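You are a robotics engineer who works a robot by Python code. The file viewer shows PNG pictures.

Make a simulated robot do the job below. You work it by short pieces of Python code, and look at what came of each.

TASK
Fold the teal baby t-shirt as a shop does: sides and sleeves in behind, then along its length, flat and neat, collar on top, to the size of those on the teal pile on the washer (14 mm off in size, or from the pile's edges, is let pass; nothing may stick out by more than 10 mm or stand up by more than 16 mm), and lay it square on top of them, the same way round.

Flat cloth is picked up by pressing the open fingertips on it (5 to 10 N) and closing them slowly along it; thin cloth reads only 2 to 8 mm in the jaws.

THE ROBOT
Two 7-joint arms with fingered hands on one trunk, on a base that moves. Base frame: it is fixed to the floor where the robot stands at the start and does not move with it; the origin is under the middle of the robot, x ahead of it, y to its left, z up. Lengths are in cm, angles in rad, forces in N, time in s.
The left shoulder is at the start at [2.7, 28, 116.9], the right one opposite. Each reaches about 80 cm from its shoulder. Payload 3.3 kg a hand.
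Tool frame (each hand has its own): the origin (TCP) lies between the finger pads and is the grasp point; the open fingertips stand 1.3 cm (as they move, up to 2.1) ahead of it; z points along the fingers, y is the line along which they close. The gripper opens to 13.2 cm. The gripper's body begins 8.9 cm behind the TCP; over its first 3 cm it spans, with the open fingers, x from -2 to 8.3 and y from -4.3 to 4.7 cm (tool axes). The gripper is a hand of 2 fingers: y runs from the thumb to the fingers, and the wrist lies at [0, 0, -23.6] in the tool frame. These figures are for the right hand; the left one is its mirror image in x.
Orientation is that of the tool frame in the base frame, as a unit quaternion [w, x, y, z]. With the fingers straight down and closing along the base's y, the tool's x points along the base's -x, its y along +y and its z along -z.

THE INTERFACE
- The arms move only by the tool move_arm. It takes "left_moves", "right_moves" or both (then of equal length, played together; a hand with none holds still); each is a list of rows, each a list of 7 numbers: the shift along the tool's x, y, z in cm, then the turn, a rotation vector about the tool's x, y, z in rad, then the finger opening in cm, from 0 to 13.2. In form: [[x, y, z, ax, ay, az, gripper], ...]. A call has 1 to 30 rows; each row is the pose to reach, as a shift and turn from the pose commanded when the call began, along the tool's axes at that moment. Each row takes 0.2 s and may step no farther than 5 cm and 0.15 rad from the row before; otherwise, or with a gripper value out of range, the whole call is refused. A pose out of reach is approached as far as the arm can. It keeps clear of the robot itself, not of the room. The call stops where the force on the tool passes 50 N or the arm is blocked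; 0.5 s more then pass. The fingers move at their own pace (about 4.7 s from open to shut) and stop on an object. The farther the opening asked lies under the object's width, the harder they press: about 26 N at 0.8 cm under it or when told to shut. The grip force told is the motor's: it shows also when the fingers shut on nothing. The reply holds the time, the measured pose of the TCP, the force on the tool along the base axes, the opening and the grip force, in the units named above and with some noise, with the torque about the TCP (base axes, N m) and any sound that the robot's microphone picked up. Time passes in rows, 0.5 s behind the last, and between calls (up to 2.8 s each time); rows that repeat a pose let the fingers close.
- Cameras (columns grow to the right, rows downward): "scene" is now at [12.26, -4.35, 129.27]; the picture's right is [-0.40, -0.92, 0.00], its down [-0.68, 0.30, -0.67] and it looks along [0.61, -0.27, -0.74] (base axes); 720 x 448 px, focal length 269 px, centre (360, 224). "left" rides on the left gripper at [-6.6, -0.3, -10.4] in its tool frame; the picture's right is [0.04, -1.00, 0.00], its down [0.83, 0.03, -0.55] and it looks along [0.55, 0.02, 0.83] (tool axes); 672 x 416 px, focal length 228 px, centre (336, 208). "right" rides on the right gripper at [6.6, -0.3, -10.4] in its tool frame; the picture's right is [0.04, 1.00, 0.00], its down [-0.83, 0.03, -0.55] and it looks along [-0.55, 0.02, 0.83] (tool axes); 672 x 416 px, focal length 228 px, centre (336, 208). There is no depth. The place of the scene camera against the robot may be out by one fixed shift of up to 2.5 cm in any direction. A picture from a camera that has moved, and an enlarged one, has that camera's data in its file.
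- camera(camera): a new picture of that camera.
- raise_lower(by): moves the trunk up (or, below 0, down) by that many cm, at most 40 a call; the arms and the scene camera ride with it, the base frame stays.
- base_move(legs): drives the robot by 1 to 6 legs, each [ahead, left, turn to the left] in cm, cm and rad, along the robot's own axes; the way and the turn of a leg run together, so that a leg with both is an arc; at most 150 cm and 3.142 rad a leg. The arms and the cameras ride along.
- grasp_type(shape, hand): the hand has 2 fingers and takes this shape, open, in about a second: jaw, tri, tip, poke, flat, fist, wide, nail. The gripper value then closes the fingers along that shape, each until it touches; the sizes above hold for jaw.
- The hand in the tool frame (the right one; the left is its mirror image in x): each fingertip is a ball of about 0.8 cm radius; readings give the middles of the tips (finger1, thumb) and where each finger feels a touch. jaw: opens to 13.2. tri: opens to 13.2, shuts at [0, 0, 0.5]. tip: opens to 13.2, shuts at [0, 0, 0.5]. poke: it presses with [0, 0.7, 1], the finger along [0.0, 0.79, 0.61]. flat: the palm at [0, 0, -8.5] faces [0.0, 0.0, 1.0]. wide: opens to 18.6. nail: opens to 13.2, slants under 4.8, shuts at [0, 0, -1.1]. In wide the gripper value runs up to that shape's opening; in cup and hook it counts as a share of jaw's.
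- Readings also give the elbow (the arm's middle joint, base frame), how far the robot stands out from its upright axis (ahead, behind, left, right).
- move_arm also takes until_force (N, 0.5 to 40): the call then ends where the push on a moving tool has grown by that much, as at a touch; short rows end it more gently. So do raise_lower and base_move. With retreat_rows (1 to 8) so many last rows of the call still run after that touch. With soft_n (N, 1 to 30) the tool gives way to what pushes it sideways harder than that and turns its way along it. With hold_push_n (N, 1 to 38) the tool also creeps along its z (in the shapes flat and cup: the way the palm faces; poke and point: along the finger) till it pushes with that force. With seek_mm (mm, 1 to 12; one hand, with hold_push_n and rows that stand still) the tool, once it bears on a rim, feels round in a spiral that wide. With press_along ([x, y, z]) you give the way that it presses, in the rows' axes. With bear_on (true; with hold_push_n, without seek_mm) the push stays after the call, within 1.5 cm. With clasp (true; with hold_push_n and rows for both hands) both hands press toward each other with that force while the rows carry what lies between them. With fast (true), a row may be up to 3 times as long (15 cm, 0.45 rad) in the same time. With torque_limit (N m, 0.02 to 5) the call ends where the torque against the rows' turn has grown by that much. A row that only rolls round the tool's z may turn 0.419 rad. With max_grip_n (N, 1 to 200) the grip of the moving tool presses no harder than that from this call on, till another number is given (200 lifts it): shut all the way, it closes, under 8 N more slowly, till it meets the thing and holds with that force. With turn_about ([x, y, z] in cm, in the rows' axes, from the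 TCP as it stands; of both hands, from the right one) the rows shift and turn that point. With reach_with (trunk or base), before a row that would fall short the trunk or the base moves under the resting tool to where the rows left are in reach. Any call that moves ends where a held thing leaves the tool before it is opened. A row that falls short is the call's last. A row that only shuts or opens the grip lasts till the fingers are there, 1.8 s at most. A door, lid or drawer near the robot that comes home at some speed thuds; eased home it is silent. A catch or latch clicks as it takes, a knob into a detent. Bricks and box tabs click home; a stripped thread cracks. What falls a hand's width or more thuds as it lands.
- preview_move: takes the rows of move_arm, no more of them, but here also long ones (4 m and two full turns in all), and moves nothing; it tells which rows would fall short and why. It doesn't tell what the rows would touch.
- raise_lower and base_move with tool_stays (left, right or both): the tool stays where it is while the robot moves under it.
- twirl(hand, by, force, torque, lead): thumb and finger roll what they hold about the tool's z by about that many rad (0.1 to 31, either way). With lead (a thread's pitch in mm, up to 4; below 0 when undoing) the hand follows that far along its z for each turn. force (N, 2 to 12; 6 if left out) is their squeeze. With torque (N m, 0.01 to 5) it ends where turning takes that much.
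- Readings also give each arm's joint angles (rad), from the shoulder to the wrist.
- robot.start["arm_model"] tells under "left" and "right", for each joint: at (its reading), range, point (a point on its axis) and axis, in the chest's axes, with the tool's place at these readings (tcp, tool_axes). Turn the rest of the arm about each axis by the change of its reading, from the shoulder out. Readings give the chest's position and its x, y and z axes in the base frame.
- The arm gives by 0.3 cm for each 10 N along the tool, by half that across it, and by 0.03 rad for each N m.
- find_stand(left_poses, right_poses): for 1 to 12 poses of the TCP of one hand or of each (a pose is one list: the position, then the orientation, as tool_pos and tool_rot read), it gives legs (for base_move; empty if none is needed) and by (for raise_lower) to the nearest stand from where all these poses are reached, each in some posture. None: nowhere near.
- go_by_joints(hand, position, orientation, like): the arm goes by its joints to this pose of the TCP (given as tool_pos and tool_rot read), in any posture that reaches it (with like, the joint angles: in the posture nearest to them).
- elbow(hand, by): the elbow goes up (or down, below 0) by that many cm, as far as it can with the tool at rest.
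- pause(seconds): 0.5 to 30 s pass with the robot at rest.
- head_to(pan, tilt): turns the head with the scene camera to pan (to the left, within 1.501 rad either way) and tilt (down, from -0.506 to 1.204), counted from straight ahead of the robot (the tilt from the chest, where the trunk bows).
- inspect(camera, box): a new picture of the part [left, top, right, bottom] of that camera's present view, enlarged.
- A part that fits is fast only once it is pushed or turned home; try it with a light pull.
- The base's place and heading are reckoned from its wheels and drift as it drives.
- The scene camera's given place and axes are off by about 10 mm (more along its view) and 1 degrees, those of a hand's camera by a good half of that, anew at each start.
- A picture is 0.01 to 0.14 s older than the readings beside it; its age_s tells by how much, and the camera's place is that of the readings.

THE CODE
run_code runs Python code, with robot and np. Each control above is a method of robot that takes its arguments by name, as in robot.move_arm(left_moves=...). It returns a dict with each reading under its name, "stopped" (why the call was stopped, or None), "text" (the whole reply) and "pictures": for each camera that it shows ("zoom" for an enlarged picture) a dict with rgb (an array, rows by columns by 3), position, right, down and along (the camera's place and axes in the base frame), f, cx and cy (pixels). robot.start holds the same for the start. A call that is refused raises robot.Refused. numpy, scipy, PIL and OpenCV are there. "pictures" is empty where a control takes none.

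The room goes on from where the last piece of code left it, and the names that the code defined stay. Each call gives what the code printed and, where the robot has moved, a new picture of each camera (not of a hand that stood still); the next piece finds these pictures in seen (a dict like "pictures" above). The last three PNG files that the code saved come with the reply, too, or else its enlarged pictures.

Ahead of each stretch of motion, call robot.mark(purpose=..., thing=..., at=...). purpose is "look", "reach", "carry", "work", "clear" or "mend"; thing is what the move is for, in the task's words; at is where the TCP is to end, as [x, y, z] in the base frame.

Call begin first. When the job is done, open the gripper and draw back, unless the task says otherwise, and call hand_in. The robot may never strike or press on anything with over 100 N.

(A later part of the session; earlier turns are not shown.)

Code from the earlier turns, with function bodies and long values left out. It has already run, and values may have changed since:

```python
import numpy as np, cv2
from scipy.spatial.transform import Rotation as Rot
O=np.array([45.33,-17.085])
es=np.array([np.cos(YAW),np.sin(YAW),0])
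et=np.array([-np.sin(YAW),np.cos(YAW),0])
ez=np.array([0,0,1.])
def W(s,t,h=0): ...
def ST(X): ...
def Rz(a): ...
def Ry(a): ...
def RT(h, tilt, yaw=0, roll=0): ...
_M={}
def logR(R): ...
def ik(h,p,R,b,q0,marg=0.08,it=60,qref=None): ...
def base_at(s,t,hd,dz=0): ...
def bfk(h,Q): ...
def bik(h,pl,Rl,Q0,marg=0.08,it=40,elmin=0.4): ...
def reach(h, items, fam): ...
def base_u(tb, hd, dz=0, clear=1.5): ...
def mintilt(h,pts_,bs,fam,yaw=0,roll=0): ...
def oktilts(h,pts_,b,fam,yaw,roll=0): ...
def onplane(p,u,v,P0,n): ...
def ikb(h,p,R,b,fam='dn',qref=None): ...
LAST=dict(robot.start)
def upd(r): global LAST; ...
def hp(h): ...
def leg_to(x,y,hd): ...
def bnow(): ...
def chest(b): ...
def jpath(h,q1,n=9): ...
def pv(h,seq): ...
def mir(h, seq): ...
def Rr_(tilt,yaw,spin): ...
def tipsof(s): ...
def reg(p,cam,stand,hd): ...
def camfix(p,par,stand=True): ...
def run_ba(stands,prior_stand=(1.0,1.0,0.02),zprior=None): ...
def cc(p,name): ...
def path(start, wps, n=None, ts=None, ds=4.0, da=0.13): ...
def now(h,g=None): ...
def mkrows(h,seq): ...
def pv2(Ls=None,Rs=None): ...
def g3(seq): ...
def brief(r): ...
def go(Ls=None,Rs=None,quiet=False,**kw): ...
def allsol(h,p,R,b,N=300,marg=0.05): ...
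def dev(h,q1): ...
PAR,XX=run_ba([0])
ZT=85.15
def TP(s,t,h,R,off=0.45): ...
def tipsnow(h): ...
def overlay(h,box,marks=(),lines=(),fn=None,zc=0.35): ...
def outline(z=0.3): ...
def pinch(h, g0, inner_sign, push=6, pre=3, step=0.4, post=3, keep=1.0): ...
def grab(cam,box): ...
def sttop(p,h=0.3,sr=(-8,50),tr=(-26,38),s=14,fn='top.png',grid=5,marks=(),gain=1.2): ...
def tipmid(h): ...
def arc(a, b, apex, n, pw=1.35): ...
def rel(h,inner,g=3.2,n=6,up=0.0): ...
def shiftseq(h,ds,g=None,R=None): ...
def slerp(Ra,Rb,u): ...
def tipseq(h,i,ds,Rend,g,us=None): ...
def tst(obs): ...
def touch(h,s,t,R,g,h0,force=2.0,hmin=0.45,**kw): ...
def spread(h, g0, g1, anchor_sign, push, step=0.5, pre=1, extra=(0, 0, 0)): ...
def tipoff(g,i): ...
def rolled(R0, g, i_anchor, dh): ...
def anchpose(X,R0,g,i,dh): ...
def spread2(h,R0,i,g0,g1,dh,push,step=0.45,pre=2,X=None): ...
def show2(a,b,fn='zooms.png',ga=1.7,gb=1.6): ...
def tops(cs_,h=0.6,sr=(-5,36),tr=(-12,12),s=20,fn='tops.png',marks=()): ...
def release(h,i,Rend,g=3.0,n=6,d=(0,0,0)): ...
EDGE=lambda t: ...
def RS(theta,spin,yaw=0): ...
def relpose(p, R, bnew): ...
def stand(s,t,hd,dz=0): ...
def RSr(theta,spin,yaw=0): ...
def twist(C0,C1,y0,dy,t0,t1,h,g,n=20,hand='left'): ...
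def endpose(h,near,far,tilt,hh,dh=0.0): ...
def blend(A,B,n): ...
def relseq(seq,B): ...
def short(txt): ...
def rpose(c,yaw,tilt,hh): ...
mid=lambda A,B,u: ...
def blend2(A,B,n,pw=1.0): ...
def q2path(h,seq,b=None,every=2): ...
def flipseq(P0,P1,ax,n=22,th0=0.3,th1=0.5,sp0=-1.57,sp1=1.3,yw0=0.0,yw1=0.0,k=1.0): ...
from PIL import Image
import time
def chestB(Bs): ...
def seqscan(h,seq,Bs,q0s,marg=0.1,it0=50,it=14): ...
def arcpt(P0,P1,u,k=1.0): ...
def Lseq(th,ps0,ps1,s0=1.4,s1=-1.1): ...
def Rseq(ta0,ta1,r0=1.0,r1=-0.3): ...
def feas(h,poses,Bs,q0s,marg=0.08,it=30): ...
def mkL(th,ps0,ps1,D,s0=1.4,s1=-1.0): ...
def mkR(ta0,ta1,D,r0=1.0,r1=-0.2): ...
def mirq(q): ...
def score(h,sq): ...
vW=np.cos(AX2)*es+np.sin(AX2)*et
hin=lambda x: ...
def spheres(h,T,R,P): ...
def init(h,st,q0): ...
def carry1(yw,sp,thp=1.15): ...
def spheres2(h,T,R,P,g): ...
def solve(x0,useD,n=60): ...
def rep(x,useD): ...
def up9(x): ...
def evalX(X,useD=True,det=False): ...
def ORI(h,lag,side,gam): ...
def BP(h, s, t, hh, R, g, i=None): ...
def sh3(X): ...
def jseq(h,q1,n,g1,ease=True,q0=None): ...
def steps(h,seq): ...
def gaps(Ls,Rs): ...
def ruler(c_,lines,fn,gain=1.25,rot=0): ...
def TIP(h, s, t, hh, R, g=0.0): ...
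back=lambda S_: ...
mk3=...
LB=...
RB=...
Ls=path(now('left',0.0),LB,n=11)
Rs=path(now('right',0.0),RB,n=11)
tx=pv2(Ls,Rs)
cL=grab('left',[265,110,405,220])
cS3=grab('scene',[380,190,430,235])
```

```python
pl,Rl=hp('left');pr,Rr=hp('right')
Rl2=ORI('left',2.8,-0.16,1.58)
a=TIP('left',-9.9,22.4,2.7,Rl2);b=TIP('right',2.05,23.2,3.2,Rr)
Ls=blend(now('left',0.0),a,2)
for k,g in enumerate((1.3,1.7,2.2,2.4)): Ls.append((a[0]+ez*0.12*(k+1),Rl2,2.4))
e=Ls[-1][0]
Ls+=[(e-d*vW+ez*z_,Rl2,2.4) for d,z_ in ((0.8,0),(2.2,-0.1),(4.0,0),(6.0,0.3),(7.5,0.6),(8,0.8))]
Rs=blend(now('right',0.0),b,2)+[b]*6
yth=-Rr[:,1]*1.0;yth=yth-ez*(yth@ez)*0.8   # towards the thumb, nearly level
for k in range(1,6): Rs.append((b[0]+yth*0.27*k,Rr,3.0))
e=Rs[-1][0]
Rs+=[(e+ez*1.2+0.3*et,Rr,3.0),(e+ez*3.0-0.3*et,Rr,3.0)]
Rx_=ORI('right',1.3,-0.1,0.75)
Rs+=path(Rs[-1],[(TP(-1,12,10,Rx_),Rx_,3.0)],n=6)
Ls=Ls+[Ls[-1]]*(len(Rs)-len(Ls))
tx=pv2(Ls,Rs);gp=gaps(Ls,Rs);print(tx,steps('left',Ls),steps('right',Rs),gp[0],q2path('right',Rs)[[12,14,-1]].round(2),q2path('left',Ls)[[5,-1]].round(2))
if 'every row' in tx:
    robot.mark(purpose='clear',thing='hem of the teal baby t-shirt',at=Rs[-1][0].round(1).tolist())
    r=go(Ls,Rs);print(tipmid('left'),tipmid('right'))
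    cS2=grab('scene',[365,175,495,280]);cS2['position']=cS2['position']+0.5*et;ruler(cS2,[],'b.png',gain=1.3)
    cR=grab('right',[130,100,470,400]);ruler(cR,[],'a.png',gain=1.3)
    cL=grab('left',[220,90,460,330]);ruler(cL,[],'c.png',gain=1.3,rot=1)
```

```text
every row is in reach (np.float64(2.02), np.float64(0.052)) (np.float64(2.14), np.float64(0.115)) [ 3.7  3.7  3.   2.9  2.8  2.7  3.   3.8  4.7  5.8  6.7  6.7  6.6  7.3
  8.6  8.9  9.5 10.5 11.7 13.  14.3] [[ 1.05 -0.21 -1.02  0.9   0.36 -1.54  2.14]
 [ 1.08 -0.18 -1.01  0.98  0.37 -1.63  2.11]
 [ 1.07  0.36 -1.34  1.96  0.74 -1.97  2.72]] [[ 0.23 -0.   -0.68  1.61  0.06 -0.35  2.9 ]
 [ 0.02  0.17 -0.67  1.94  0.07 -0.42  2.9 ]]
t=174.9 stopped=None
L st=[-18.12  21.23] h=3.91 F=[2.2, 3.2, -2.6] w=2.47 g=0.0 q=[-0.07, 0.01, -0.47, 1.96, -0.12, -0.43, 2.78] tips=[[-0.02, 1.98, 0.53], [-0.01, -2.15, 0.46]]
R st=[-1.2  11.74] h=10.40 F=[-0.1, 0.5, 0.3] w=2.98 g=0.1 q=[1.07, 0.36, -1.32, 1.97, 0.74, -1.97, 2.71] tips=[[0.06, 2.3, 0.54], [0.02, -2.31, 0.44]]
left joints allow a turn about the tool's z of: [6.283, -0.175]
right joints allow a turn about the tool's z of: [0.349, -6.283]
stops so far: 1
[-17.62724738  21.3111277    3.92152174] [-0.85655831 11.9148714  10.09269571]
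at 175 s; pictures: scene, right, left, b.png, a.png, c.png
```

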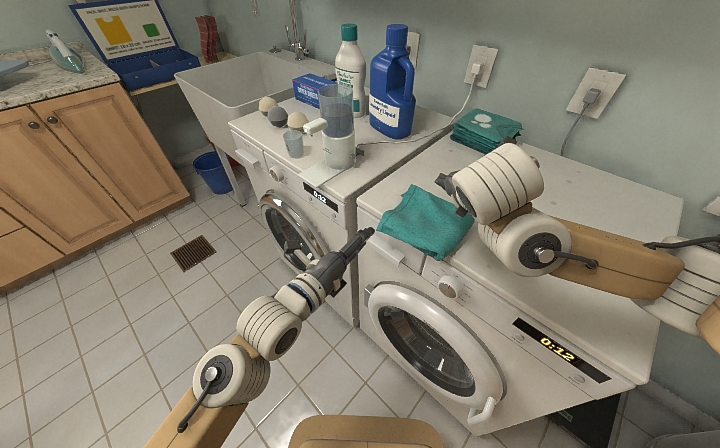

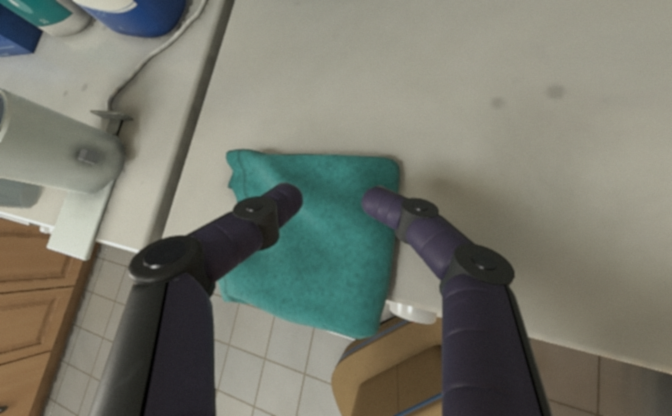

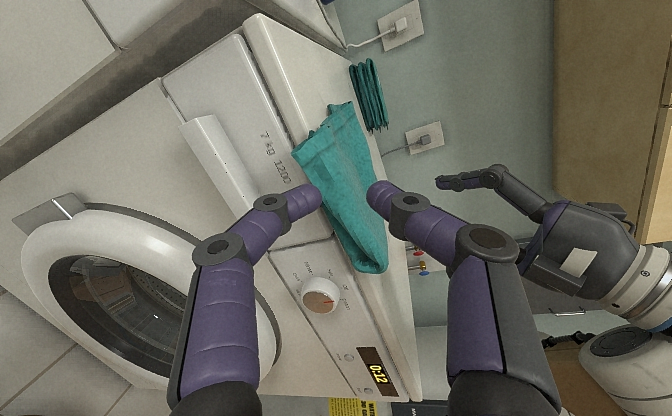

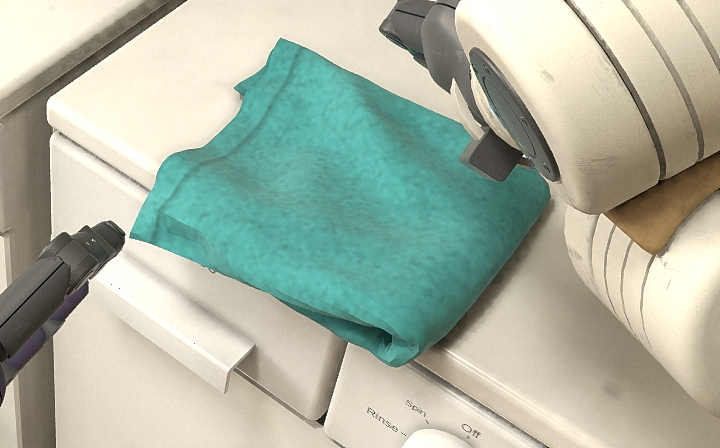

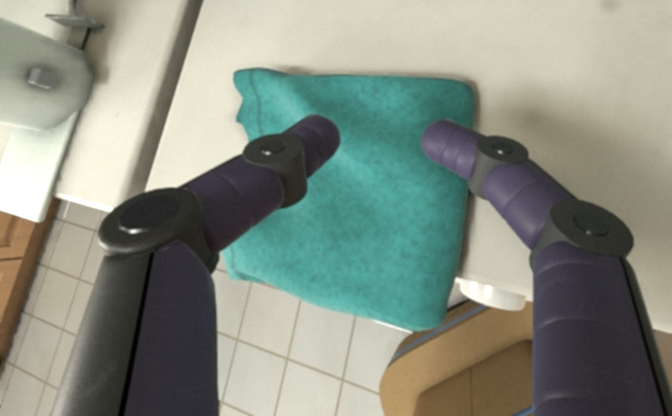

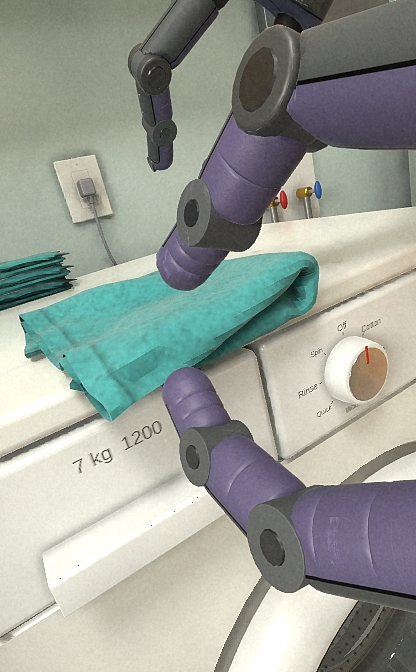

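```python
un=lambda col,row:(671-row,col)
print('hemF',tst([(cS2,281,39),(cR,236,72),(cL,*un(20,317))]))
print('hemN',tst([(cS2,130,237),(cR,229,278),(cL,*un(112,421))]))
print('nkF',tst([(cS2,234,88),(cR,237,121),(cL,*un(25,355))]))
print('foldN',tst([(cS2,415,350),(cR,437,325),(cL,*un(318,280))]))
print('foldF',tst([(cS2,548,195),(cR,472,88)]))
print('shN',tst([(cS2,212,271),(cL,*un(150,392))]))
E=[[(EDGE(t),t) for t in (-24,34)]]
Image.fromarray(np.hstack([np.array(sttop(c_,h=h_,sr=(-14,8),tr=(5,29),s=26,grid=2,fn=None,marks=E)) for c_,h_ in ((cR,1.6),(cS2,1.6))])).save('tops.png')
cL=grab('left',[280,90,400,290]);ruler(cL,[],'c.png',gain=1.3,rot=1)
cS3=grab('scene',[372,205,452,268]);cS3['position']=cS3['position']+0.5*et;ruler(cS3,[],'b.png',gain=1.4)
```

```text
hemF (array([ 2.94, 26.38,  2.92]), array([0.14, 0.11, 0.07]))
hemN (array([-12.04,  24.02,  -0.61]), array([0.31, 0.34, 0.14]))
nkF (array([-0.33, 26.88,  0.83]), array([0.16, 0.1 , 0.09]))
foldN (array([-9.15,  8.61,  1.32]), array([0.38, 0.32, 0.3 ]))
foldF (array([5.16, 9.69, 0.83]), array([0.09, 0.09]))
shN (array([-8.81, 20.7 , -2.27]), array([0.78, 0.78]))
at 175 s; pictures: tops.png, c.png, b.png
```

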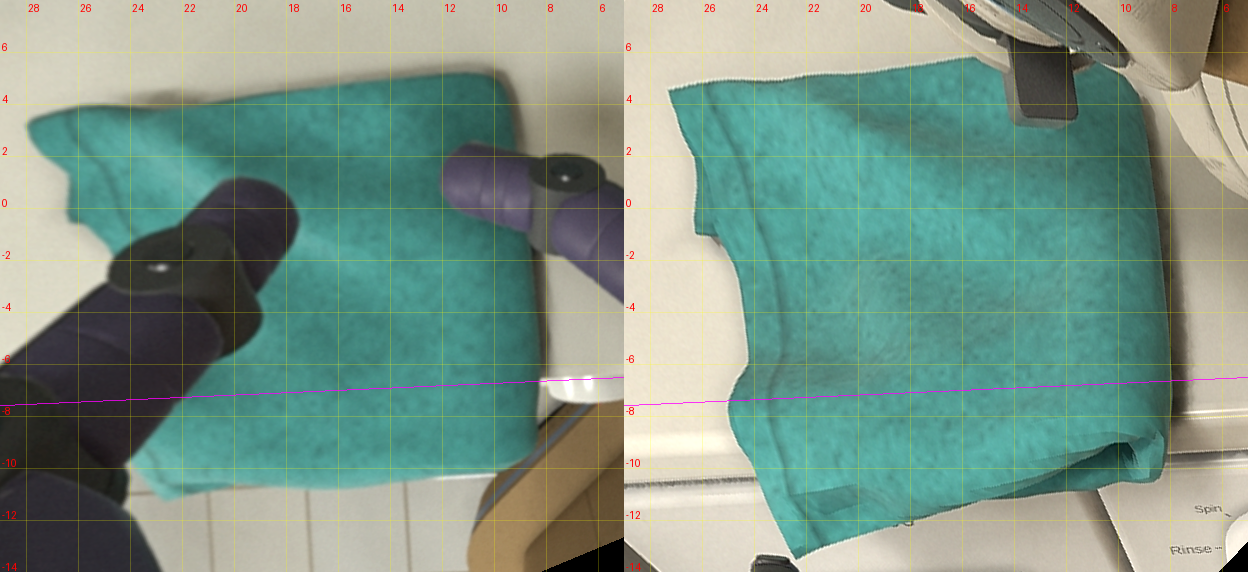

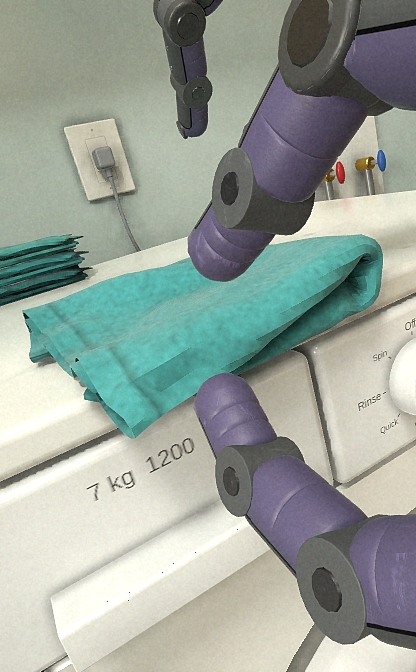

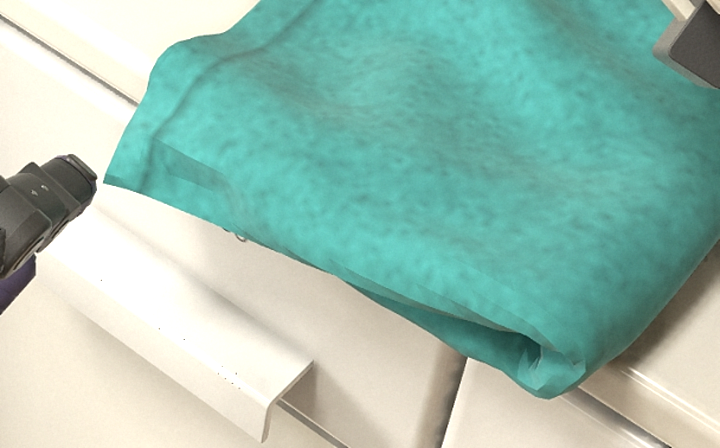

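```python
def RH(h,th,sp,yw): return RT(h,np.pi/2-th,yw)@Rz(sp)
def carry_knots(h,sp0,dr):
    # (stand index, pos, pos tol, R, rot tol)
    K=[(0,(-13.5,15.3,0),0,RH(h,0.12,sp0,0.14),0.12),(0,(-8.1,16.1,1.0),0,RH(h,0.12,sp0,0.14),0.12),(0,(-5,16.5,9),1.5,RH(h,0.6,sp0,0.14),0.35),(0,(1,17,18),2.5,RH(h,1.0,sp0,0.14),0.4)]
    for f in (0.25,0.5,0.75): K.append((0,(2,17,20),4,RH(h,1.5,sp0+dr*np.pi*f,0.1),0.4))
    K+=[(0,(2,17,22),4,RH(h,1.2,sp0+dr*np.pi,0.0),0.5),(1,(30,27,24),6,RH(h,1.0,sp0+dr*np.pi,0),0.5),(1,(45.5,27,18),0.5,RH(h,0.75,sp0+dr*np.pi,0),0.15),(1,(39.5,27,13),0,RH(h,0.7,sp0+dr*np.pi,0),0.15),(1,(35.3,27,8),0,RH(h,0.62,sp0+dr*np.pi,0),0.1),(1,(30,27,7.5),0,RH(h,0.62,sp0+dr*np.pi,0),0.15)]
    return K
def mkcost(h,K,s0):
    si=np.array([k[0] for k in K]);Pp=np.array([W(*k[1]) for k in K]);pt=np.array([k[2] for k in K]);Rt=np.array([k[3] for k in K]);rt=np.array([k[4] for k in K]);n=len(K)
    def f(X,det=False):
        N=len(X);Bs=X[:,:8].reshape(N,2,4);s,t,hd,dz=[Bs[:,si,j] for j in range(4)]
        Rh=Rot.from_rotvec(np.stack([0*hd,0*hd,hd],-1).reshape(-1,3)).as_matrix().reshape(N,n,3,3)
        c=np.array([O[0],O[1],0])+s[...,None]*es+t[...,None]*et+(117.08+dz)[...,None]*ez+Rh@np.array([1.45,-0.1,0]);Cx=Rh@Ry(0.037)
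        Q=X[:,8:].reshape(N,n,7);T,R,P,A=bfk(h,Q.reshape(-1,7));T=T.reshape(N,n,3);R=R.reshape(N,n,3,3);P=P.reshape(N,n,7,3)
        Sl,rad=spheres2(h,T,R,P,[0]*n)
        T=np.einsum('nkij,nkj->nki',Cx,T)+c;R=Cx@R;P=np.einsum('nkij,nkmj->nkmi',Cx,P)+c[:,:,None]
        e=T+0.45*R[...,2]-Pp;en=np.linalg.norm(e,axis=-1)+1e-9;ro=Rot.from_matrix((R@Rt.transpose(0,2,1)).reshape(-1,3,3)).as_rotvec().reshape(N,n,3);rn=np.linalg.norm(ro,axis=-1)+1e-9
        res=[(2*e*(hin(en-pt)/en)[...,None]).reshape(N,-1),(10*ro*(hin(rn-rt)/rn)[...,None]).reshape(N,-1),(0.7*ro).reshape(N,-1)]
        rg=_M[h][5];res+=[(12*hin(rg[:,0]+0.18-Q)).reshape(N,-1),(12*hin(Q-rg[:,1]+0.18)).reshape(N,-1),12*hin(0.65-Q[...,3]),12*hin(-0.2*np.clip(Q[...,0]-0.6,0,1)-Q[...,1])]
        res.append((np.diff(Q,axis=1)*np.array([.7,.7,.7,.7,.7,.7,.3])).reshape(N,-1))
        S,_=spheres2(h,T,R,P,[0]*n);Ss=(S-W(0,0,0))@es;St=(S-W(0,0,0))@et;Sh=S[...,2]-ZT
        dtab=np.hypot(hin(-7-Ss),hin(Sh))-rad;res.append((2*hin(2-dtab[...,6:])).reshape(N,-1))
        djug=np.sqrt(hin(-13-Ss)**2+hin(43-St)**2+hin(Sh-30)**2)-rad;res.append((1*hin(4-djug[...,6:])).reshape(N,-1))
        dt=np.linalg.norm(np.stack([Sl[...,0],hin(np.abs(Sl[...,1])-6),hin(Sl[...,2]-25)],-1),axis=-1)-rad-15;res.append((hin(2.5-dt[...,6:])).reshape(N,-1))
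        a=np.abs(Bs[...,2]-0.13);ext=np.maximum(25.5,19*(np.abs(np.cos(a))+np.abs(np.sin(a)))+6)
        res+=[2*hin(Bs[...,0]+10.5+ext),2*hin(-68-Bs[...,0]),2*hin(Bs[...,1]-25),2*hin(-30-Bs[...,1]),(Bs[:,0]-s0)*[.02,.015,.5,.04],(Bs[:,1]-Bs[:,0])*[.02,.015,.5,.04]]
        r=np.concatenate(res,1)
        return (r,dict(Q=Q[0],rn=rn[0],en=en[0],R=R[0],T=T[0],P=P[0],dt=dt[0,:,6:].min(-1),djug=djug[0,:,6:].min(-1))) if det else r
    return f
def lm(f,x0,sc,n=60):
    x=x0.copy();lam=1.0;r=f(x[None])[0]
    for k in range(n):
        J=(f(x+np.diag(sc)*1e-5)-r).T/1e-5;H=J.T@J;g=J.T@r
        ls=lam*np.array([0.1,0.4,1,4,30,300]);Xs=np.array([x-sc*np.linalg.solve(H+l*np.eye(len(x)),g) for l in ls]);Rs_=f(Xs);cs=(Rs_**2).sum(1);i=cs.argmin()
        if cs[i]<r@r-1e-3: x=Xs[i];r=Rs_[i];lam=max(ls[i],0.01)
        else:
            lam*=1000
            if lam>1e7:break
    return x,r@r
b=bnow();s0=np.r_[ST(np.r_[b[:2],0]),b[2],b[3]];print(s0.round(2))
CS=[];t0=time.time()
for h,sp0,dr,qa,stC in [('right',-1.57,1,[0.6,0.1,-0.8,1.6,0.5,-0.8,-0.5],(-42,20,0.95,0)),('right',1.57,-1,[0.6,0.1,-0.8,1.6,0.5,-0.8,2.6],(-42,20,0.95,0)),('right',1.57,1,[0.6,0.1,-0.8,1.6,0.5,-0.8,-2.6],(-42,20,0.95,0)),('right',-1.57,-1,[0.6,0.1,-0.8,1.6,0.5,-0.8,0.5],(-42,20,0.95,0)),('left',-1.57,1,LAST['left_joint angles'],(-42,15,-0.7,0))]:
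    K=carry_knots(h,sp0,dr);f=mkcost(h,K,s0)
    for stA in [s0,(-60,0,0.6,0),(-62,18,0.2,5)]:
        q=np.array(qa,float);Qi=[]
        for k in K:
            q,e,_=ik(h,TP(*k[1],k[3]),k[3],stand(*(stA,stC)[k[0]]),q,it=25);Qi.append(q)
        x,c_=lm(f,np.r_[stA,stC,np.ravel(Qi)],np.r_[[15,15,.4,15]*2,np.ones(7*len(K))],45);CS.append((c_,h,sp0,dr,x,f));print(h,sp0,dr,round(c_,1),x[:8].round(1).tolist(),round(time.time()-t0))
```

```text
[-49.27 -11.62   0.86   0.21]
right -1.57 1 3.4 [-68.1, -2.8, 0.8, 1.2, -43.6, 18.9, 1.0, -0.8] 1
right -1.57 1 2.8 [-68.0, 5.3, 0.6, 1.6, -43.4, 18.9, 0.9, -0.5] 1
right -1.57 1 3.3 [-67.8, 19.3, 0.3, 3.4, -43.6, 20.1, 0.9, -0.2] 2
right 1.57 -1 3.0 [-68.1, 10.7, 0.5, -8.0, -44.1, 17.9, 0.9, -3.0] 3
right 1.57 -1 3.2 [-68.1, 10.9, 0.5, -8.3, -43.3, 18.1, 1.0, -3.7] 4
right 1.57 -1 3.1 [-68.0, 24.0, 0.3, -6.3, -43.9, 20.2, 0.9, -1.9] 4
right 1.57 1 3.0 [-68.1, -1.7, 0.7, 4.4, -43.5, 18.7, 1.0, -0.0] 5
right 1.57 1 2.6 [-68.0, 4.2, 0.6, 3.1, -43.4, 18.6, 0.9, -0.0] 6
right 1.57 1 2.7 [-67.9, 16.7, 0.3, 3.6, -43.5, 19.7, 0.9, 0.5] 7
right -1.57 -1 2.6 [-68.1, -2.1, 0.7, 2.2, -43.5, 18.0, 1.0, 0.1] 7
right -1.57 -1 2.6 [-68.0, 5.7, 0.6, 1.7, -43.3, 18.3, 1.0, -0.6] 8
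right -1.57 -1 2.5 [-68.0, 16.8, 0.4, 3.5, -43.4, 19.7, 0.9, 0.5] 9
left -1.57 1 4.5 [-41.1, -21.1, 0.5, 15.1, -43.3, 10.3, -0.6, 5.7] 9
left -1.57 1 3.0 [-61.3, -10.4, 0.1, -5.4, -43.8, 10.5, -0.6, 0.8] 10
left -1.57 1 3.6 [-67.8, -0.3, -0.1, -4.6, -45.8, 6.6, -0.6, -3.3] 11
at 175 s; pictures: none, as the robot has not moved
```

```python
def wrapfix(f,w):
    def g(X,det=False):
        o=f(X,det);r=np.c_[o[0] if det else o,(X[:,:4]-s0)*w];return (r,o[1]) if det else r
    return g
CL=[]
for sp0,dr,qa in [(-1.57,1,LAST['left_joint angles']),(1.57,-1,[0.1,0.1,-0.7,1.8,0.1,-0.4,-0.3]),(1.57,1,[0.1,0.1,-0.7,1.8,0.1,-0.4,0.0])]:
  for flipat in (0,1):
    K=carry_knots('left',sp0,dr)
    if flipat:
        K=K[:4]+[(1,(20,20,22),8,RH('left',1.1,sp0,-0.5),0.9)]+[(1,(20,20,22),8,k[3],k[4]) for k in K[4:8]]+K[8:]
    f=wrapfix(mkcost('left',K,s0),np.array([1,1,30,0.05]));stC=(-43.5,10,-0.6,0)
    q=np.array(qa,float);Qi=[]
    for k in K:
        q,e,_=ik('left',TP(*k[1],k[3]),k[3],stand(*(s0,stC)[k[0]]),q,it=25);Qi.append(q)
    x,c_=lm(f,np.r_[s0,stC,np.ravel(Qi)],np.r_[[15,15,.4,15]*2,np.ones(7*len(K))],70);CL.append((c_,sp0,dr,flipat,x,f));print(sp0,dr,flipat,round(c_,1),x[:8].round(1).tolist())
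def repc(x,f):
    r,I=f(x[None],True)
    for k in range(len(I['Q'])): print('  ',I['Q'][k].round(2),'rot err %.2f pitch %.2f'%(I['rn'][k],np.arcsin(-I['R'][k][2,2])),sh3(I['T'][k]).round(0),'elbow',sh3(I['P'][k][3]).round(0),'dt %.0f jug %.0f'%(I['dt'][k],I['djug'][k]))
    return I
a=sorted(CL,key=lambda a:a[0])[0];print(a[:4]);repc(a[4],a[5])
a=CS[11];print(a[:4],a[4][:8].round(2));repc(a[4],a[5]);
```

```text
-1.57 1 0 69.9 [-45.8, -13.0, 0.7, 7.7, -43.2, 9.5, -0.6, 1.9]
-1.57 1 1 31.5 [-47.8, -12.5, 0.8, 4.2, -43.3, 12.1, -0.6, 13.1]
1.57 -1 0 43.8 [-48.4, -13.3, 0.8, 8.2, -43.6, 9.7, -0.6, 1.6]
1.57 -1 1 22.5 [-49.3, -11.7, 0.9, 4.9, -42.3, -14.8, -0.9, 24.9]
1.57 1 0 11.2 [-48.2, -11.9, 0.8, 4.6, -43.3, 10.5, -0.6, 5.1]
1.57 1 1 3.3 [-49.3, -11.6, 0.9, 2.0, -43.1, 10.1, -0.5, 4.5]
(np.float64(3.3243040532126114), 1.57, 1, 1)
   [ 0.17  0.15 -0.88  1.65  0.09 -0.25  0.2 ] rot err 0.12 pitch 0.18 [-14.  15.   0.] elbow [-64.  16.   5.] dt 2 jug 26
   [ 0.34  0.04 -0.92  1.48  0.11 -0.31  0.28] rot err 0.12 pitch 0.21 [-9. 16.  1.] elbow [-59.  17.   7.] dt 4 jug 24
   [ 0.82  0.12 -1.09  1.49 -0.23 -0.54  0.81] rot err 0.35 pitch 0.34 [-4. 17.  8.] elbow [-52.  26.  14.] dt 12 jug 21
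   [ 1.65  0.01 -1.54  1.27 -0.72 -0.27  1.96] rot err 0.40 pitch 0.64 [-2. 18. 18.] elbow [-44.  29.  35.] dt 15 jug 19
   [ 2.18  0.68 -2.17  1.39 -1.26  0.14  2.32] rot err 0.17 pitch 1.20 [24. 14. 19.] elbow [ 2. 33. 48.] dt 24 jug 15
   [ 2.31  0.77 -2.36  1.46 -1.29  0.38  2.02] rot err 0.11 pitch 1.41 [20. 21. 18.] elbow [ 1. 36. 49.] dt 24 jug 14
   [ 2.38  0.77 -2.39  1.49 -1.29  0.45  1.29] rot err 0.08 pitch 1.44 [19. 20. 20.] elbow [ 0. 37. 50.] dt 24 jug 15
   [ 2.4   0.78 -2.39  1.51 -1.29  0.41  0.52] rot err 0.11 pitch 1.40 [19. 21. 20.] elbow [ 0. 38. 51.] dt 24 jug 15
   [ 2.4   0.78 -2.39  1.5  -1.21  0.23 -0.24] rot err 0.13 pitch 1.20 [24. 20. 22.] elbow [ 0. 38. 51.] dt 24 jug 13
   [ 2.28  0.87 -2.39  1.3  -1.02  0.01 -0.57] rot err 0.06 pitch 0.97 [34. 25. 21.] elbow [ 1. 39. 47.] dt 26 jug 9
   [ 1.98  0.86 -2.38  1.05 -0.58 -0.25 -0.73] rot err 0.13 pitch 0.62 [45. 27. 18.] elbow [ 3. 37. 42.] dt 27 jug 7
   [ 1.98  0.97 -2.37  1.33 -0.65 -0.4  -0.66] rot err 0.01 pitch 0.70 [39. 27. 13.] elbow [ 3. 40. 41.] dt 28 jug 6
   [ 1.91  0.99 -2.39  1.5  -0.66 -0.58 -0.52] rot err 0.10 pitch 0.71 [35. 27.  8.] elbow [ 3. 41. 40.] dt 28 jug 4
   [ 1.97  1.08 -2.38  1.74 -0.77 -0.68 -0.44] rot err 0.14 pitch 0.76 [30. 27.  8.] elbow [ 2. 43. 40.] dt 29 jug 4
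(np.float64(2.5270297460716677), 'right', -1.57, -1) [-68.    16.77   0.35   3.46 -43.41  19.67   0.93   0.54]
   [ 0.33  0.21 -1.21  1.45  1.13 -0.37  0.35] rot err 0.07 pitch 0.12 [-14.  15.   0.] elbow [-48. -10.   8.] dt 2 jug 24
   [ 0.46  0.12 -1.1   1.35  1.04 -0.58  0.31] rot err 0.12 pitch 0.24 [-9. 16.  1.] elbow [-45.  -7.   9.] dt 6 jug 20
   [ 0.71 -0.01 -0.83  1.42  0.99 -1.14 -0.04] rot err 0.07 pitch 0.56 [-4. 17.  9.] elbow [-39.  -2.  14.] dt 8 jug 17
   [ 1.09 -0.1  -0.48  1.09  0.65 -1.51 -0.18] rot err 0.18 pitch 0.87 [ 1. 15. 17.] elbow [-33.   2.  23.] dt 12 jug 19
   [ 1.32 -0.14 -0.21  0.77  0.22 -1.7  -0.56] rot err 0.31 pitch 1.19 [-1. 15. 18.] elbow [-32.   3.  30.] dt 14 jug 21
   [ 1.4  -0.16 -0.1   0.67  0.   -1.73 -1.19] rot err 0.24 pitch 1.27 [-2. 16. 19.] elbow [-31.   3.  32.] dt 14 jug 24
   [ 1.39 -0.14 -0.09  0.68 -0.05 -1.74 -1.98] rot err 0.24 pitch 1.26 [-2. 15. 19.] elbow [-31.   2.  32.] dt 14 jug 24
   [ 1.34 -0.09 -0.16  0.86 -0.07 -1.73 -2.51] rot err 0.17 pitch 1.11 [ 1. 13. 22.] elbow [-31.   1.  31.] dt 15 jug 26
   [ 1.24  0.42 -0.16  1.15  0.14 -1.83 -2.73] rot err 0.07 pitch 0.97 [35. 30. 23.] elbow [ 5. 15. 26.] dt 22 jug 10
   [ 1.06  0.51 -0.21  1.04  0.26 -1.26 -2.77] rot err 0.14 pitch 0.62 [45. 27. 18.] elbow [ 5. 12. 22.] dt 23 jug 12
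   [ 0.87  0.54 -0.35  1.3   0.43 -1.42 -2.7 ] rot err 0.06 pitch 0.65 [39. 27. 13.] elbow [ 4.  9. 17.] dt 22 jug 10
   [ 0.72  0.62 -0.54  1.46  0.54 -1.45 -2.54] rot err 0.04 pitch 0.62 [35. 27.  8.] elbow [ 3.  6. 15.] dt 21 jug 10
   [ 0.67  0.72 -0.69  1.7   0.62 -1.6  -2.4 ] rot err 0.03 pitch 0.65 [30. 27.  8.] elbow [ 3.  3. 15.] dt 23 jug 10
at 175 s; pictures: none, as the robot has not moved
```

```python
K=carry_knots('right',-1.57,-1);f0=mkcost('right',K,s0)
def fR(X,det=False):
    o=f0(X,det);r=np.c_[o[0] if det else o,3*(X[:,[3,7]]-0.2)];return (r,o[1]) if det else r
xC,cC=lm(fR,CS[10][4],np.r_[[15,15,.4,15]*2,np.ones(7*len(K))],60);print(cC,xC[:8].round(2));IC=repc(xC,fR)
assert cC<3.2 and xC[0]>-69 and abs(xC[1]-5)<10
PRE2=dict(scene=cS2,right=cR)
G_=stand(*xC[:3]);leg=leg_to(*G_[:3]);print(leg)
robot.mark(purpose='reach',thing='folded teal baby t-shirt',at=W(-8.5,16,1).round(1).tolist())
r=upd(robot.base_move(legs=[leg]));brief(r);print(r['robot x, y, heading'],ST(np.r_[r['robot x, y, heading'][:2],0]))
```

```text
2.5648989644946663 [-68.02   5.86   0.54   0.2  -43.32  18.05   0.98   0.2 ]
   [ 0.38  0.09 -1.2   1.44  1.29 -0.46  0.2 ] rot err 0.14 pitch 0.13 [-14.  15.   0.] elbow [-43. -13.   5.] dt 2 jug 25
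   [ 0.52  0.01 -1.07  1.3   1.22 -0.64  0.18] rot err 0.12 pitch 0.24 [-9. 16.  1.] elbow [-41.  -9.   7.] dt 5 jug 21
   [ 0.78 -0.04 -0.86  1.38  1.21 -1.14 -0.18] rot err 0.11 pitch 0.51 [-4. 17.  9.] elbow [-35.  -6.  12.] dt 9 jug 18
   [ 1.16 -0.1  -0.55  1.04  0.85 -1.52 -0.14] rot err 0.18 pitch 0.83 [ 1. 16. 16.] elbow [-31.  -2.  22.] dt 13 jug 18
   [ 1.37 -0.12 -0.29  0.77  0.35 -1.74 -0.43] rot err 0.36 pitch 1.16 [-1. 15. 18.] elbow [-29.  -1.  28.] dt 14 jug 21
   [ 1.45 -0.12 -0.14  0.67  0.03 -1.78 -0.98] rot err 0.28 pitch 1.24 [-1. 15. 19.] elbow [-29.  -2.  31.] dt 15 jug 25
   [ 1.47 -0.1  -0.09  0.65 -0.17 -1.78 -1.73] rot err 0.26 pitch 1.24 [-1. 14. 19.] elbow [-28.  -2.  31.] dt 15 jug 25
   [ 1.5  -0.05 -0.14  0.66 -0.51 -1.74 -2.01] rot err 0.13 pitch 1.11 [ 1. 13. 22.] elbow [-28.  -3.  32.] dt 16 jug 26
   [ 1.52  0.42 -0.22  0.68 -0.79 -1.82 -1.66] rot err 0.21 pitch 0.97 [35. 30. 23.] elbow [ 6. 17. 33.] dt 23 jug 7
   [ 1.29  0.7  -0.36  0.84 -0.7  -1.22 -1.72] rot err 0.15 pitch 0.74 [45. 27. 18.] elbow [ 9.  9. 28.] dt 26 jug 13
   [ 1.07  0.72 -0.36  1.16 -0.98 -1.38 -1.37] rot err 0.05 pitch 0.72 [39. 27. 13.] elbow [ 8.  7. 23.] dt 25 jug 10
   [ 0.88  0.7  -0.32  1.36 -1.07 -1.44 -1.19] rot err 0.10 pitch 0.72 [35. 27.  8.] elbow [ 6.  6. 19.] dt 24 jug 10
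   [ 0.69  0.63 -0.24  1.64 -1.18 -1.67 -1.09] rot err 0.03 pitch 0.60 [30. 27.  8.] elbow [ 4.  5. 15.] dt 22 jug 10
[-5.137772310477473, 25.22599857075811, -0.31966203987184616]
t=177.1 stopped=None
L st=[-28.81  28.19] h=3.95 F=[2.7, 2.5, -2.4] w=2.47 g=0.1 q=[-0.07, 0.01, -0.47, 1.96, -0.12, -0.43, 2.78] tips=[[-0.02, 1.98, 0.53], [-0.01, -2.15, 0.46]]
R st=[-15.51  14.01] h=10.37 F=[0.1, 0.2, 0.2] w=2.98 g=0.0 q=[1.07, 0.36, -1.32, 1.96, 0.74, -1.98, 2.71] tips=[[0.06, 2.3, 0.54], [0.02, -2.31, 0.44]]
stops so far: 1
[-23.29, -16.86, 0.557] [-68.35315749   6.04986667]
at 177 s; pictures: scene, right, left
```

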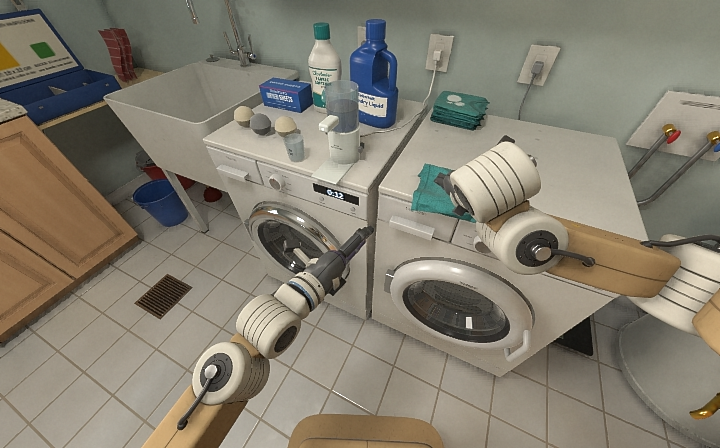

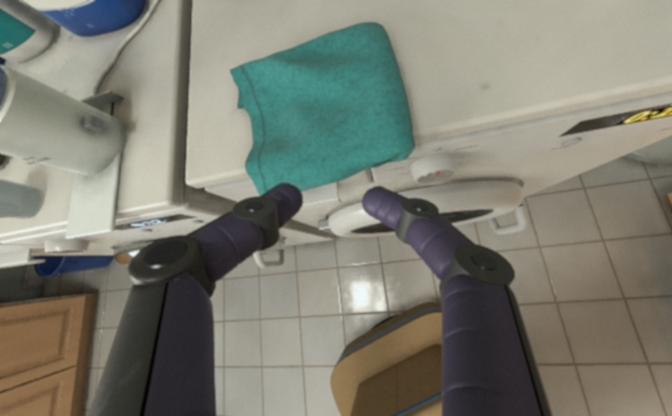

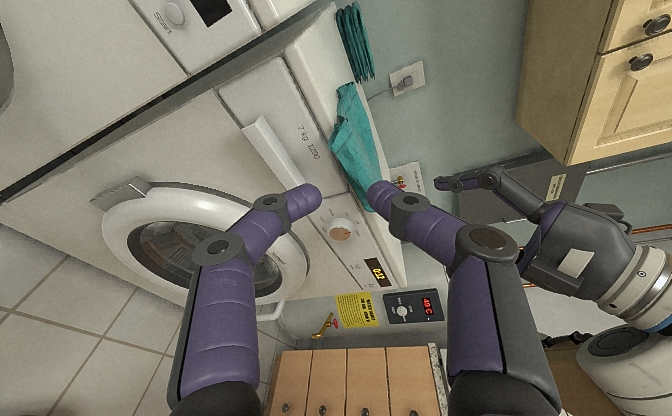

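```python
cR=grab('right',[170,0,520,230]);cL=grab('left',[290,60,430,240]);cS=grab('scene',[385,140,485,250])
mk=[[(EDGE(t),t) for t in (-24,34)],[ST(XX['spot2'])],[(-12.04,24.02)],[(2.94,26.38)],[(-0.33,26.88)],[(-9.15,8.61)]]
sttop(cR,h=0.0,sr=(-16,10),tr=(-4,36),s=28,grid=2,fn='top.png',marks=mk)
m3=[[W(EDGE(t),t,0) for t in np.arange(-10,35,4)],[W(-12.04,24.02,-0.61)],[W(2.94,26.38,2.92)],[W(-0.33,26.88,0.83)],[W(-9.15,8.61,1.32)],[XX['spot2']]]
ruler(cL,m3,'c.png',gain=1.3,rot=1);ruler(cR,m3,'a.png',gain=1.3)
print(sh3(cR['position']),sh3(cL['position']))
```

```text
[-18.1   11.29  21.27] [-38.13  35.45   7.52]
at 177 s; pictures: top.png, c.png, a.png
```

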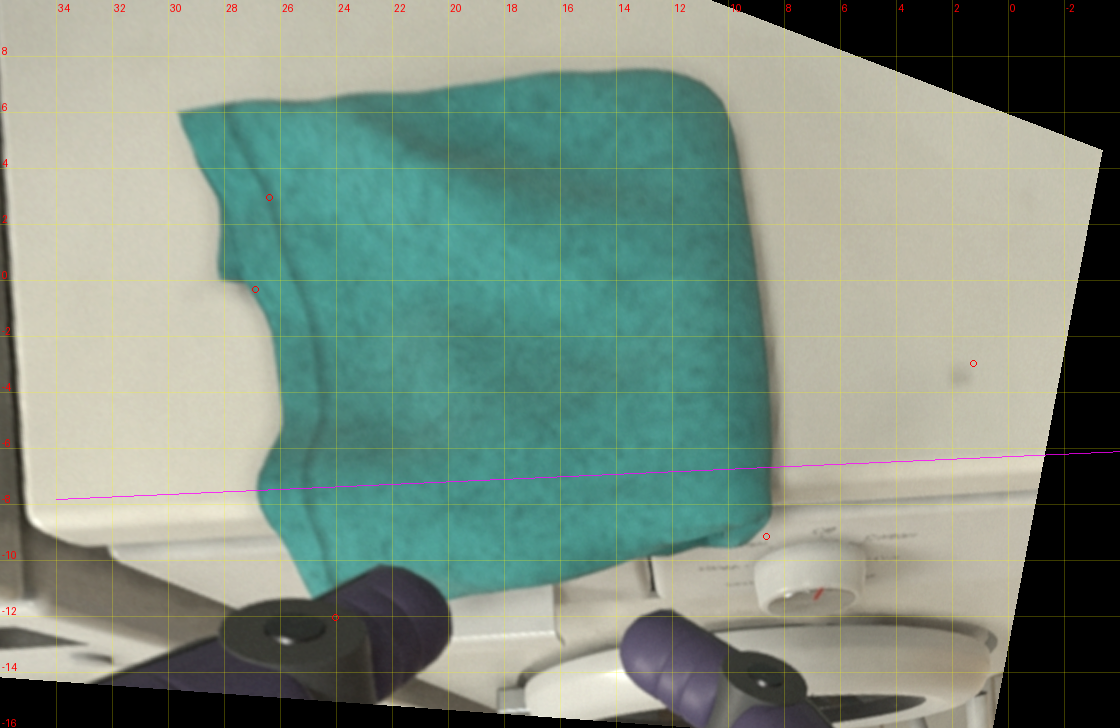

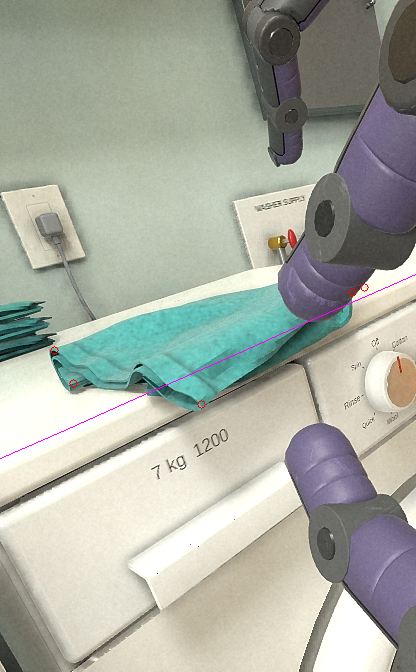

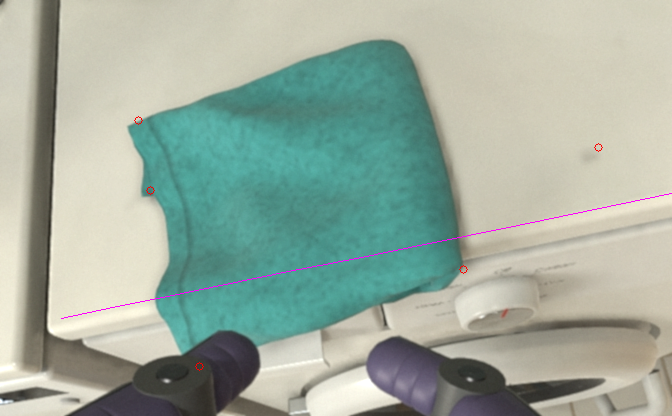

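```python
YP=0.14;vP=np.cos(YP)*es+np.sin(YP)*et;uP=-np.sin(YP)*es+np.cos(YP)*et
Rg=RH('right',0.12,-1.57,YP)
Pg=W(-8.7,16.65,0)
Rpre=(Pg-6.5*vP+0.9*ez-0.45*Rg[:,2],Rg,5.6)
n=18
Rs=path(now('right'),[(W(-17.5,14.8,6),slerp(hp('right')[1],Rg,0.55),4.8),Rpre],n=n,ts=[0.55,1])
Ls=jseq('left',np.array([-0.05,0.15,-0.05,2.0,-0.1,-0.4,2.7]),8,2.47);Ls=Ls+[Ls[-1]]*(n-8)
gp=gaps(Ls,Rs);tx=pv2(Ls,Rs);print(tx,steps('left',Ls),steps('right',Rs),gp[0],gp[1]['right'],sh3(Ls[-1][0]));print(q2path('right',Rs).round(2)[::3],q2path('right',Rs).round(2)[-1])
if 'every row' in tx and gp[0].min()>4 and steps('right',Rs)[1]<0.149 and steps('left',Ls)[0]<4.9:
    robot.mark(purpose='reach',thing='folded teal baby t-shirt',at=(Pg+ez).round(1).tolist())
    r=go(Ls,Rs);print([sh3(X) for X in tipsnow('right')])
    cR=grab('right',[200,40,480,400]);ruler(cR,[[W(EDGE(t)-0.45,t,0) for t in np.arange(-10,35,4)],[Pg]],'a.png',gain=1.3,rot=1)
    cS=grab('scene',[395,150,505,250]);ruler(cS,[[X] for X in tipsnow('right')],'b.png')
```

```text
right hand would fall short: row 7, 8, 9, 10 (row 7: joint 6 at its end (1 is at the shoulder); short by 0.5 cm and 0.105 rad; another posture of the arm reaches the last pose; with reach_with the robot looks for a place from which the rows are in reach) (np.float64(3.79), np.float64(0.073)) (np.float64(0.82), np.float64(0.111)) [15.2 16.6 18.6 21.1 22.9 24.  24.8 25.2 24.5 24.  23.6 23.3 23.2 23.5
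 23.9 24.5 25.3 26.2] [11.7 11.8 11.8 11.6 11.4 11.1 10.8 10.6 10.3 10.1 10.   9.8  9.7  9.4
  9.1  8.6  8.2  7.6] [-32.91  52.87   7.44]
[[ 1.09  0.35 -1.38  1.95  0.68 -1.98  2.72]
 [ 0.94  0.28 -1.19  1.93 -0.   -1.99  2.89]
 [ 1.04  0.28 -1.43  1.86 -0.   -1.99  2.79]
 [ 1.13  0.24 -1.66  1.79 -0.   -1.99  2.67]
 [ 1.2   0.18 -1.88  1.72 -0.   -1.99  2.54]
 [ 1.23  0.14 -2.04  1.63 -0.12 -1.93  2.48]] [ 1.24  0.11 -2.15  1.57 -0.2  -1.88  2.45]
at 177 s; pictures: scene
```

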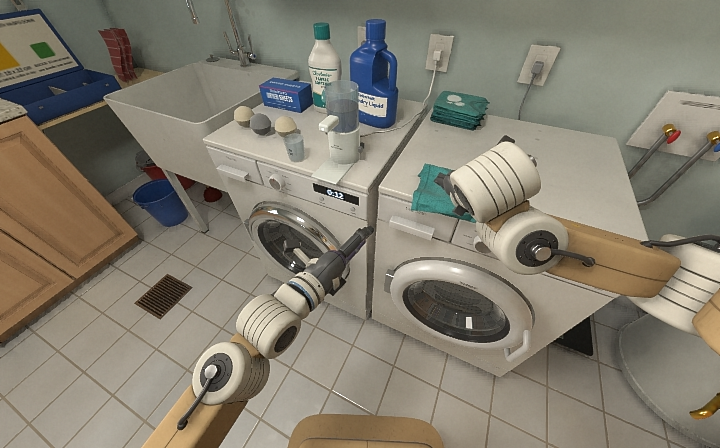

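```python
qg,e,_=ik('right',Rpre[0],Rpre[1],bnow(),IC['Q'][0],marg=0.15);print(qg.round(2),e)
n=17
Rs=jseq('right',qg,n,5.6);Rs[-1]=Rpre
Ls=Ls[:8]+[Ls[7]]*(n-8)
gp=gaps(Ls,Rs);tx=pv2(Ls,Rs);print(tx,steps('right',Rs),gp[0],gp[1]['right']);print([sh3(a[0]).round(0).tolist() for a in Rs[::2]]);print(q2path('right',Rs).round(2)[::3],q2path('right',Rs).round(2)[-1])
```

```text
[ 0.26 -0.14 -0.95  1.38  1.29 -0.23 -0.02] 0.0005337219822210799
every row is in reach (np.float64(1.7), np.float64(0.159)) [14.8 15.5 16.8 18.5 20.6 22.9 25.  27.  27.2 26.4 25.7 25.3 25.3 25.5
 25.7 26.  26.2] [11.1 10.6 10.   9.5  9.   8.5  8.1  7.7  7.4  7.1  6.9  6.7  6.5  6.6
  6.8  7.2  7.6]
[[-15.0, 15.0, 10.0], [-15.0, 19.0, 9.0], [-15.0, 22.0, 8.0], [-14.0, 24.0, 7.0], [-14.0, 24.0, 6.0], [-13.0, 23.0, 5.0], [-14.0, 21.0, 3.0], [-14.0, 18.0, 2.0], [-16.0, 16.0, 1.0]]
[[ 1.03  0.34 -1.3   1.94  0.74 -1.9   2.62]
 [ 0.88  0.26 -1.19  1.86  0.7  -1.62  2.27]
 [ 0.87  0.28 -1.29  1.77  0.59 -1.35  2.12]
 [ 1.16  0.28 -1.86  1.65  0.81 -1.34  2.08]
 [ 1.36  0.09 -2.39  1.55  0.95 -1.61  2.03]
 [ 1.35 -0.02 -2.55  1.52  0.78 -1.86  1.93]] [ 1.34 -0.03 -2.54  1.52  0.7  -1.91  1.91]
at 177 s; pictures: scene
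```

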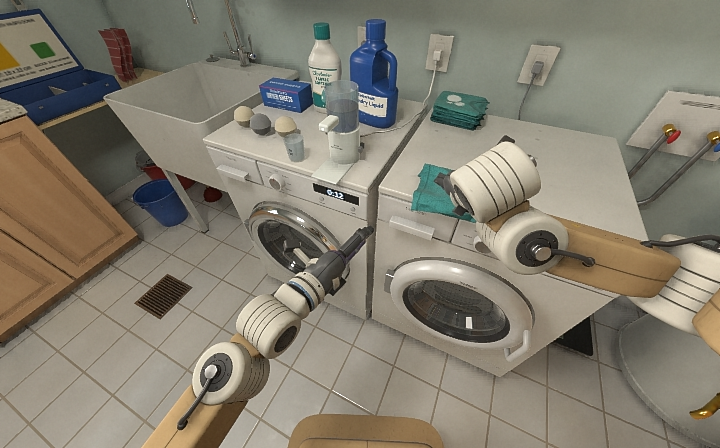

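```python
for yw,th in ((0.14,0.12),(0.28,0.15)):
  for d in (9,0):
    R_=RH('right',th,-1.57,yw);Q,E=allsol('right',Pg-d*vP+1.0*ez-0.45*R_[:,2],R_,bnow(),N=250,marg=0.03)
    keep=[]
    for q,e in zip(Q,E):
        if q[2]<0.5 and all(np.abs(q-k).max()>0.35 for k,_ in keep): keep.append((q,e))
    print(yw,th,d)
    for q,e in keep: print('   ',q.round(2),sh3(e).round(0))
```

```text
0.14 0.12 9
    [ 0.17 -0.17 -0.93  1.46  1.29 -0.16 -0.1 ] [-51.  -9.   4.]
    [-0.02 -0.35 -0.6   1.54  0.93  0.06 -0.29] [-57.  -7.   5.]
    [ 1.16  0.12 -2.02  1.61 -0.44 -1.98  2.58] [-29.  -7.  19.]
    [ 1.24  0.08 -2.2   1.63 -0.08 -1.96  2.38] [-29.  -6.  20.]
    [ 1.33 -0.01 -2.46  1.61  0.44 -1.98  2.09] [-30.  -3.  22.]
0.14 0.12 0
    [ 0.32 -0.23 -0.63  1.24  1.   -0.13 -0.03] [-48.  -6.   6.]
    [ 0.46 -0.09 -0.98  1.16  1.22 -0.38  0.19] [-43.  -7.   7.]
    [ 0.62  0.   -1.35  1.09  1.38 -0.67  0.39] [-39.  -8.   8.]
    [ 1.11  0.03 -2.36  1.1   1.36 -1.54  1.11] [-31.  -5.  17.]
    [ 1.26  0.07 -2.41  1.29  0.83 -1.65  1.66] [-29.  -6.  20.]
    [ 1.26 -0.02 -2.03  1.17 -1.2  -1.6  -2.97] [-30.  -2.  21.]
    [ 1.27  0.06 -2.03  1.29 -0.85 -1.64  2.97] [-29.  -4.  21.]
    [ 1.3   0.11 -2.33  1.37  0.4  -1.65  2.01] [-28.  -6.  22.]
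    [ 1.3   0.12 -2.16  1.38 -0.27 -1.66  2.51] [-28.  -6.  22.]
0.28 0.15 9
    [ 0.08 -0.07 -0.86  1.66  1.08 -0.22 -0.16] [-52. -12.   3.]
    [ 0.31  0.07 -1.22  1.59  1.41 -0.43 -0.01] [-45. -13.   4.]
    [-0.1  -0.29 -0.53  1.72  0.72 -0.07 -0.35] [-58. -10.   5.]
    [ 1.08  0.19 -1.82  1.67 -1.07 -1.97  2.97] [-29.  -9.  17.]
    [ 1.28  0.16 -2.17  1.74 -0.4  -1.89  2.62] [-28.  -7.  21.]
    [ 1.4   0.05 -2.5   1.75  0.27 -1.88  2.27] [-28.  -5.  24.]
0.28 0.15 0
    [ 0.24 -0.12 -0.59  1.45  0.8  -0.24 -0.07] [-48.  -9.   5.]
    [ 0.14 -0.36 -0.23  1.49  0.5  -0.1  -0.34] [-53.  -5.   6.]
    [ 0.42  0.07 -1.    1.38  1.08 -0.46  0.2 ] [-42. -12.   6.]
    [ 0.6   0.17 -1.35  1.33  1.25 -0.68  0.4 ] [-37. -12.   8.]
    [ 0.8   0.21 -1.71  1.29  1.37 -0.93  0.6 ] [-34. -11.  11.]
    [ 1.09  0.17 -2.26  1.27  1.4  -1.32  0.99] [-30.  -9.  16.]
    [ 1.28  0.13 -2.5   1.38  1.1  -1.51  1.46] [-28.  -7.  21.]
    [ 1.39  0.15 -2.48  1.49  0.49 -1.56  2.02] [-27.  -7.  24.]
    [ 1.39 -0.   -2.25  1.35 -1.17 -1.49 -2.83] [-29.  -3.  24.]
    [ 1.4   0.11 -2.24  1.47 -0.69 -1.55  2.97] [-27.  -6.  25.]
    [ 1.42  0.16 -2.41  1.52  0.14 -1.56  2.31] [-27.  -7.  25.]
    [ 1.42  0.15 -2.32  1.51 -0.26 -1.56  2.62] [-27.  -7.  25.]
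    [ 1.44 -0.21 -2.52  1.27 -1.42 -1.25 -2.36] [-32.   2.  25.]
at 177 s; pictures: none, as the robot has not moved
```

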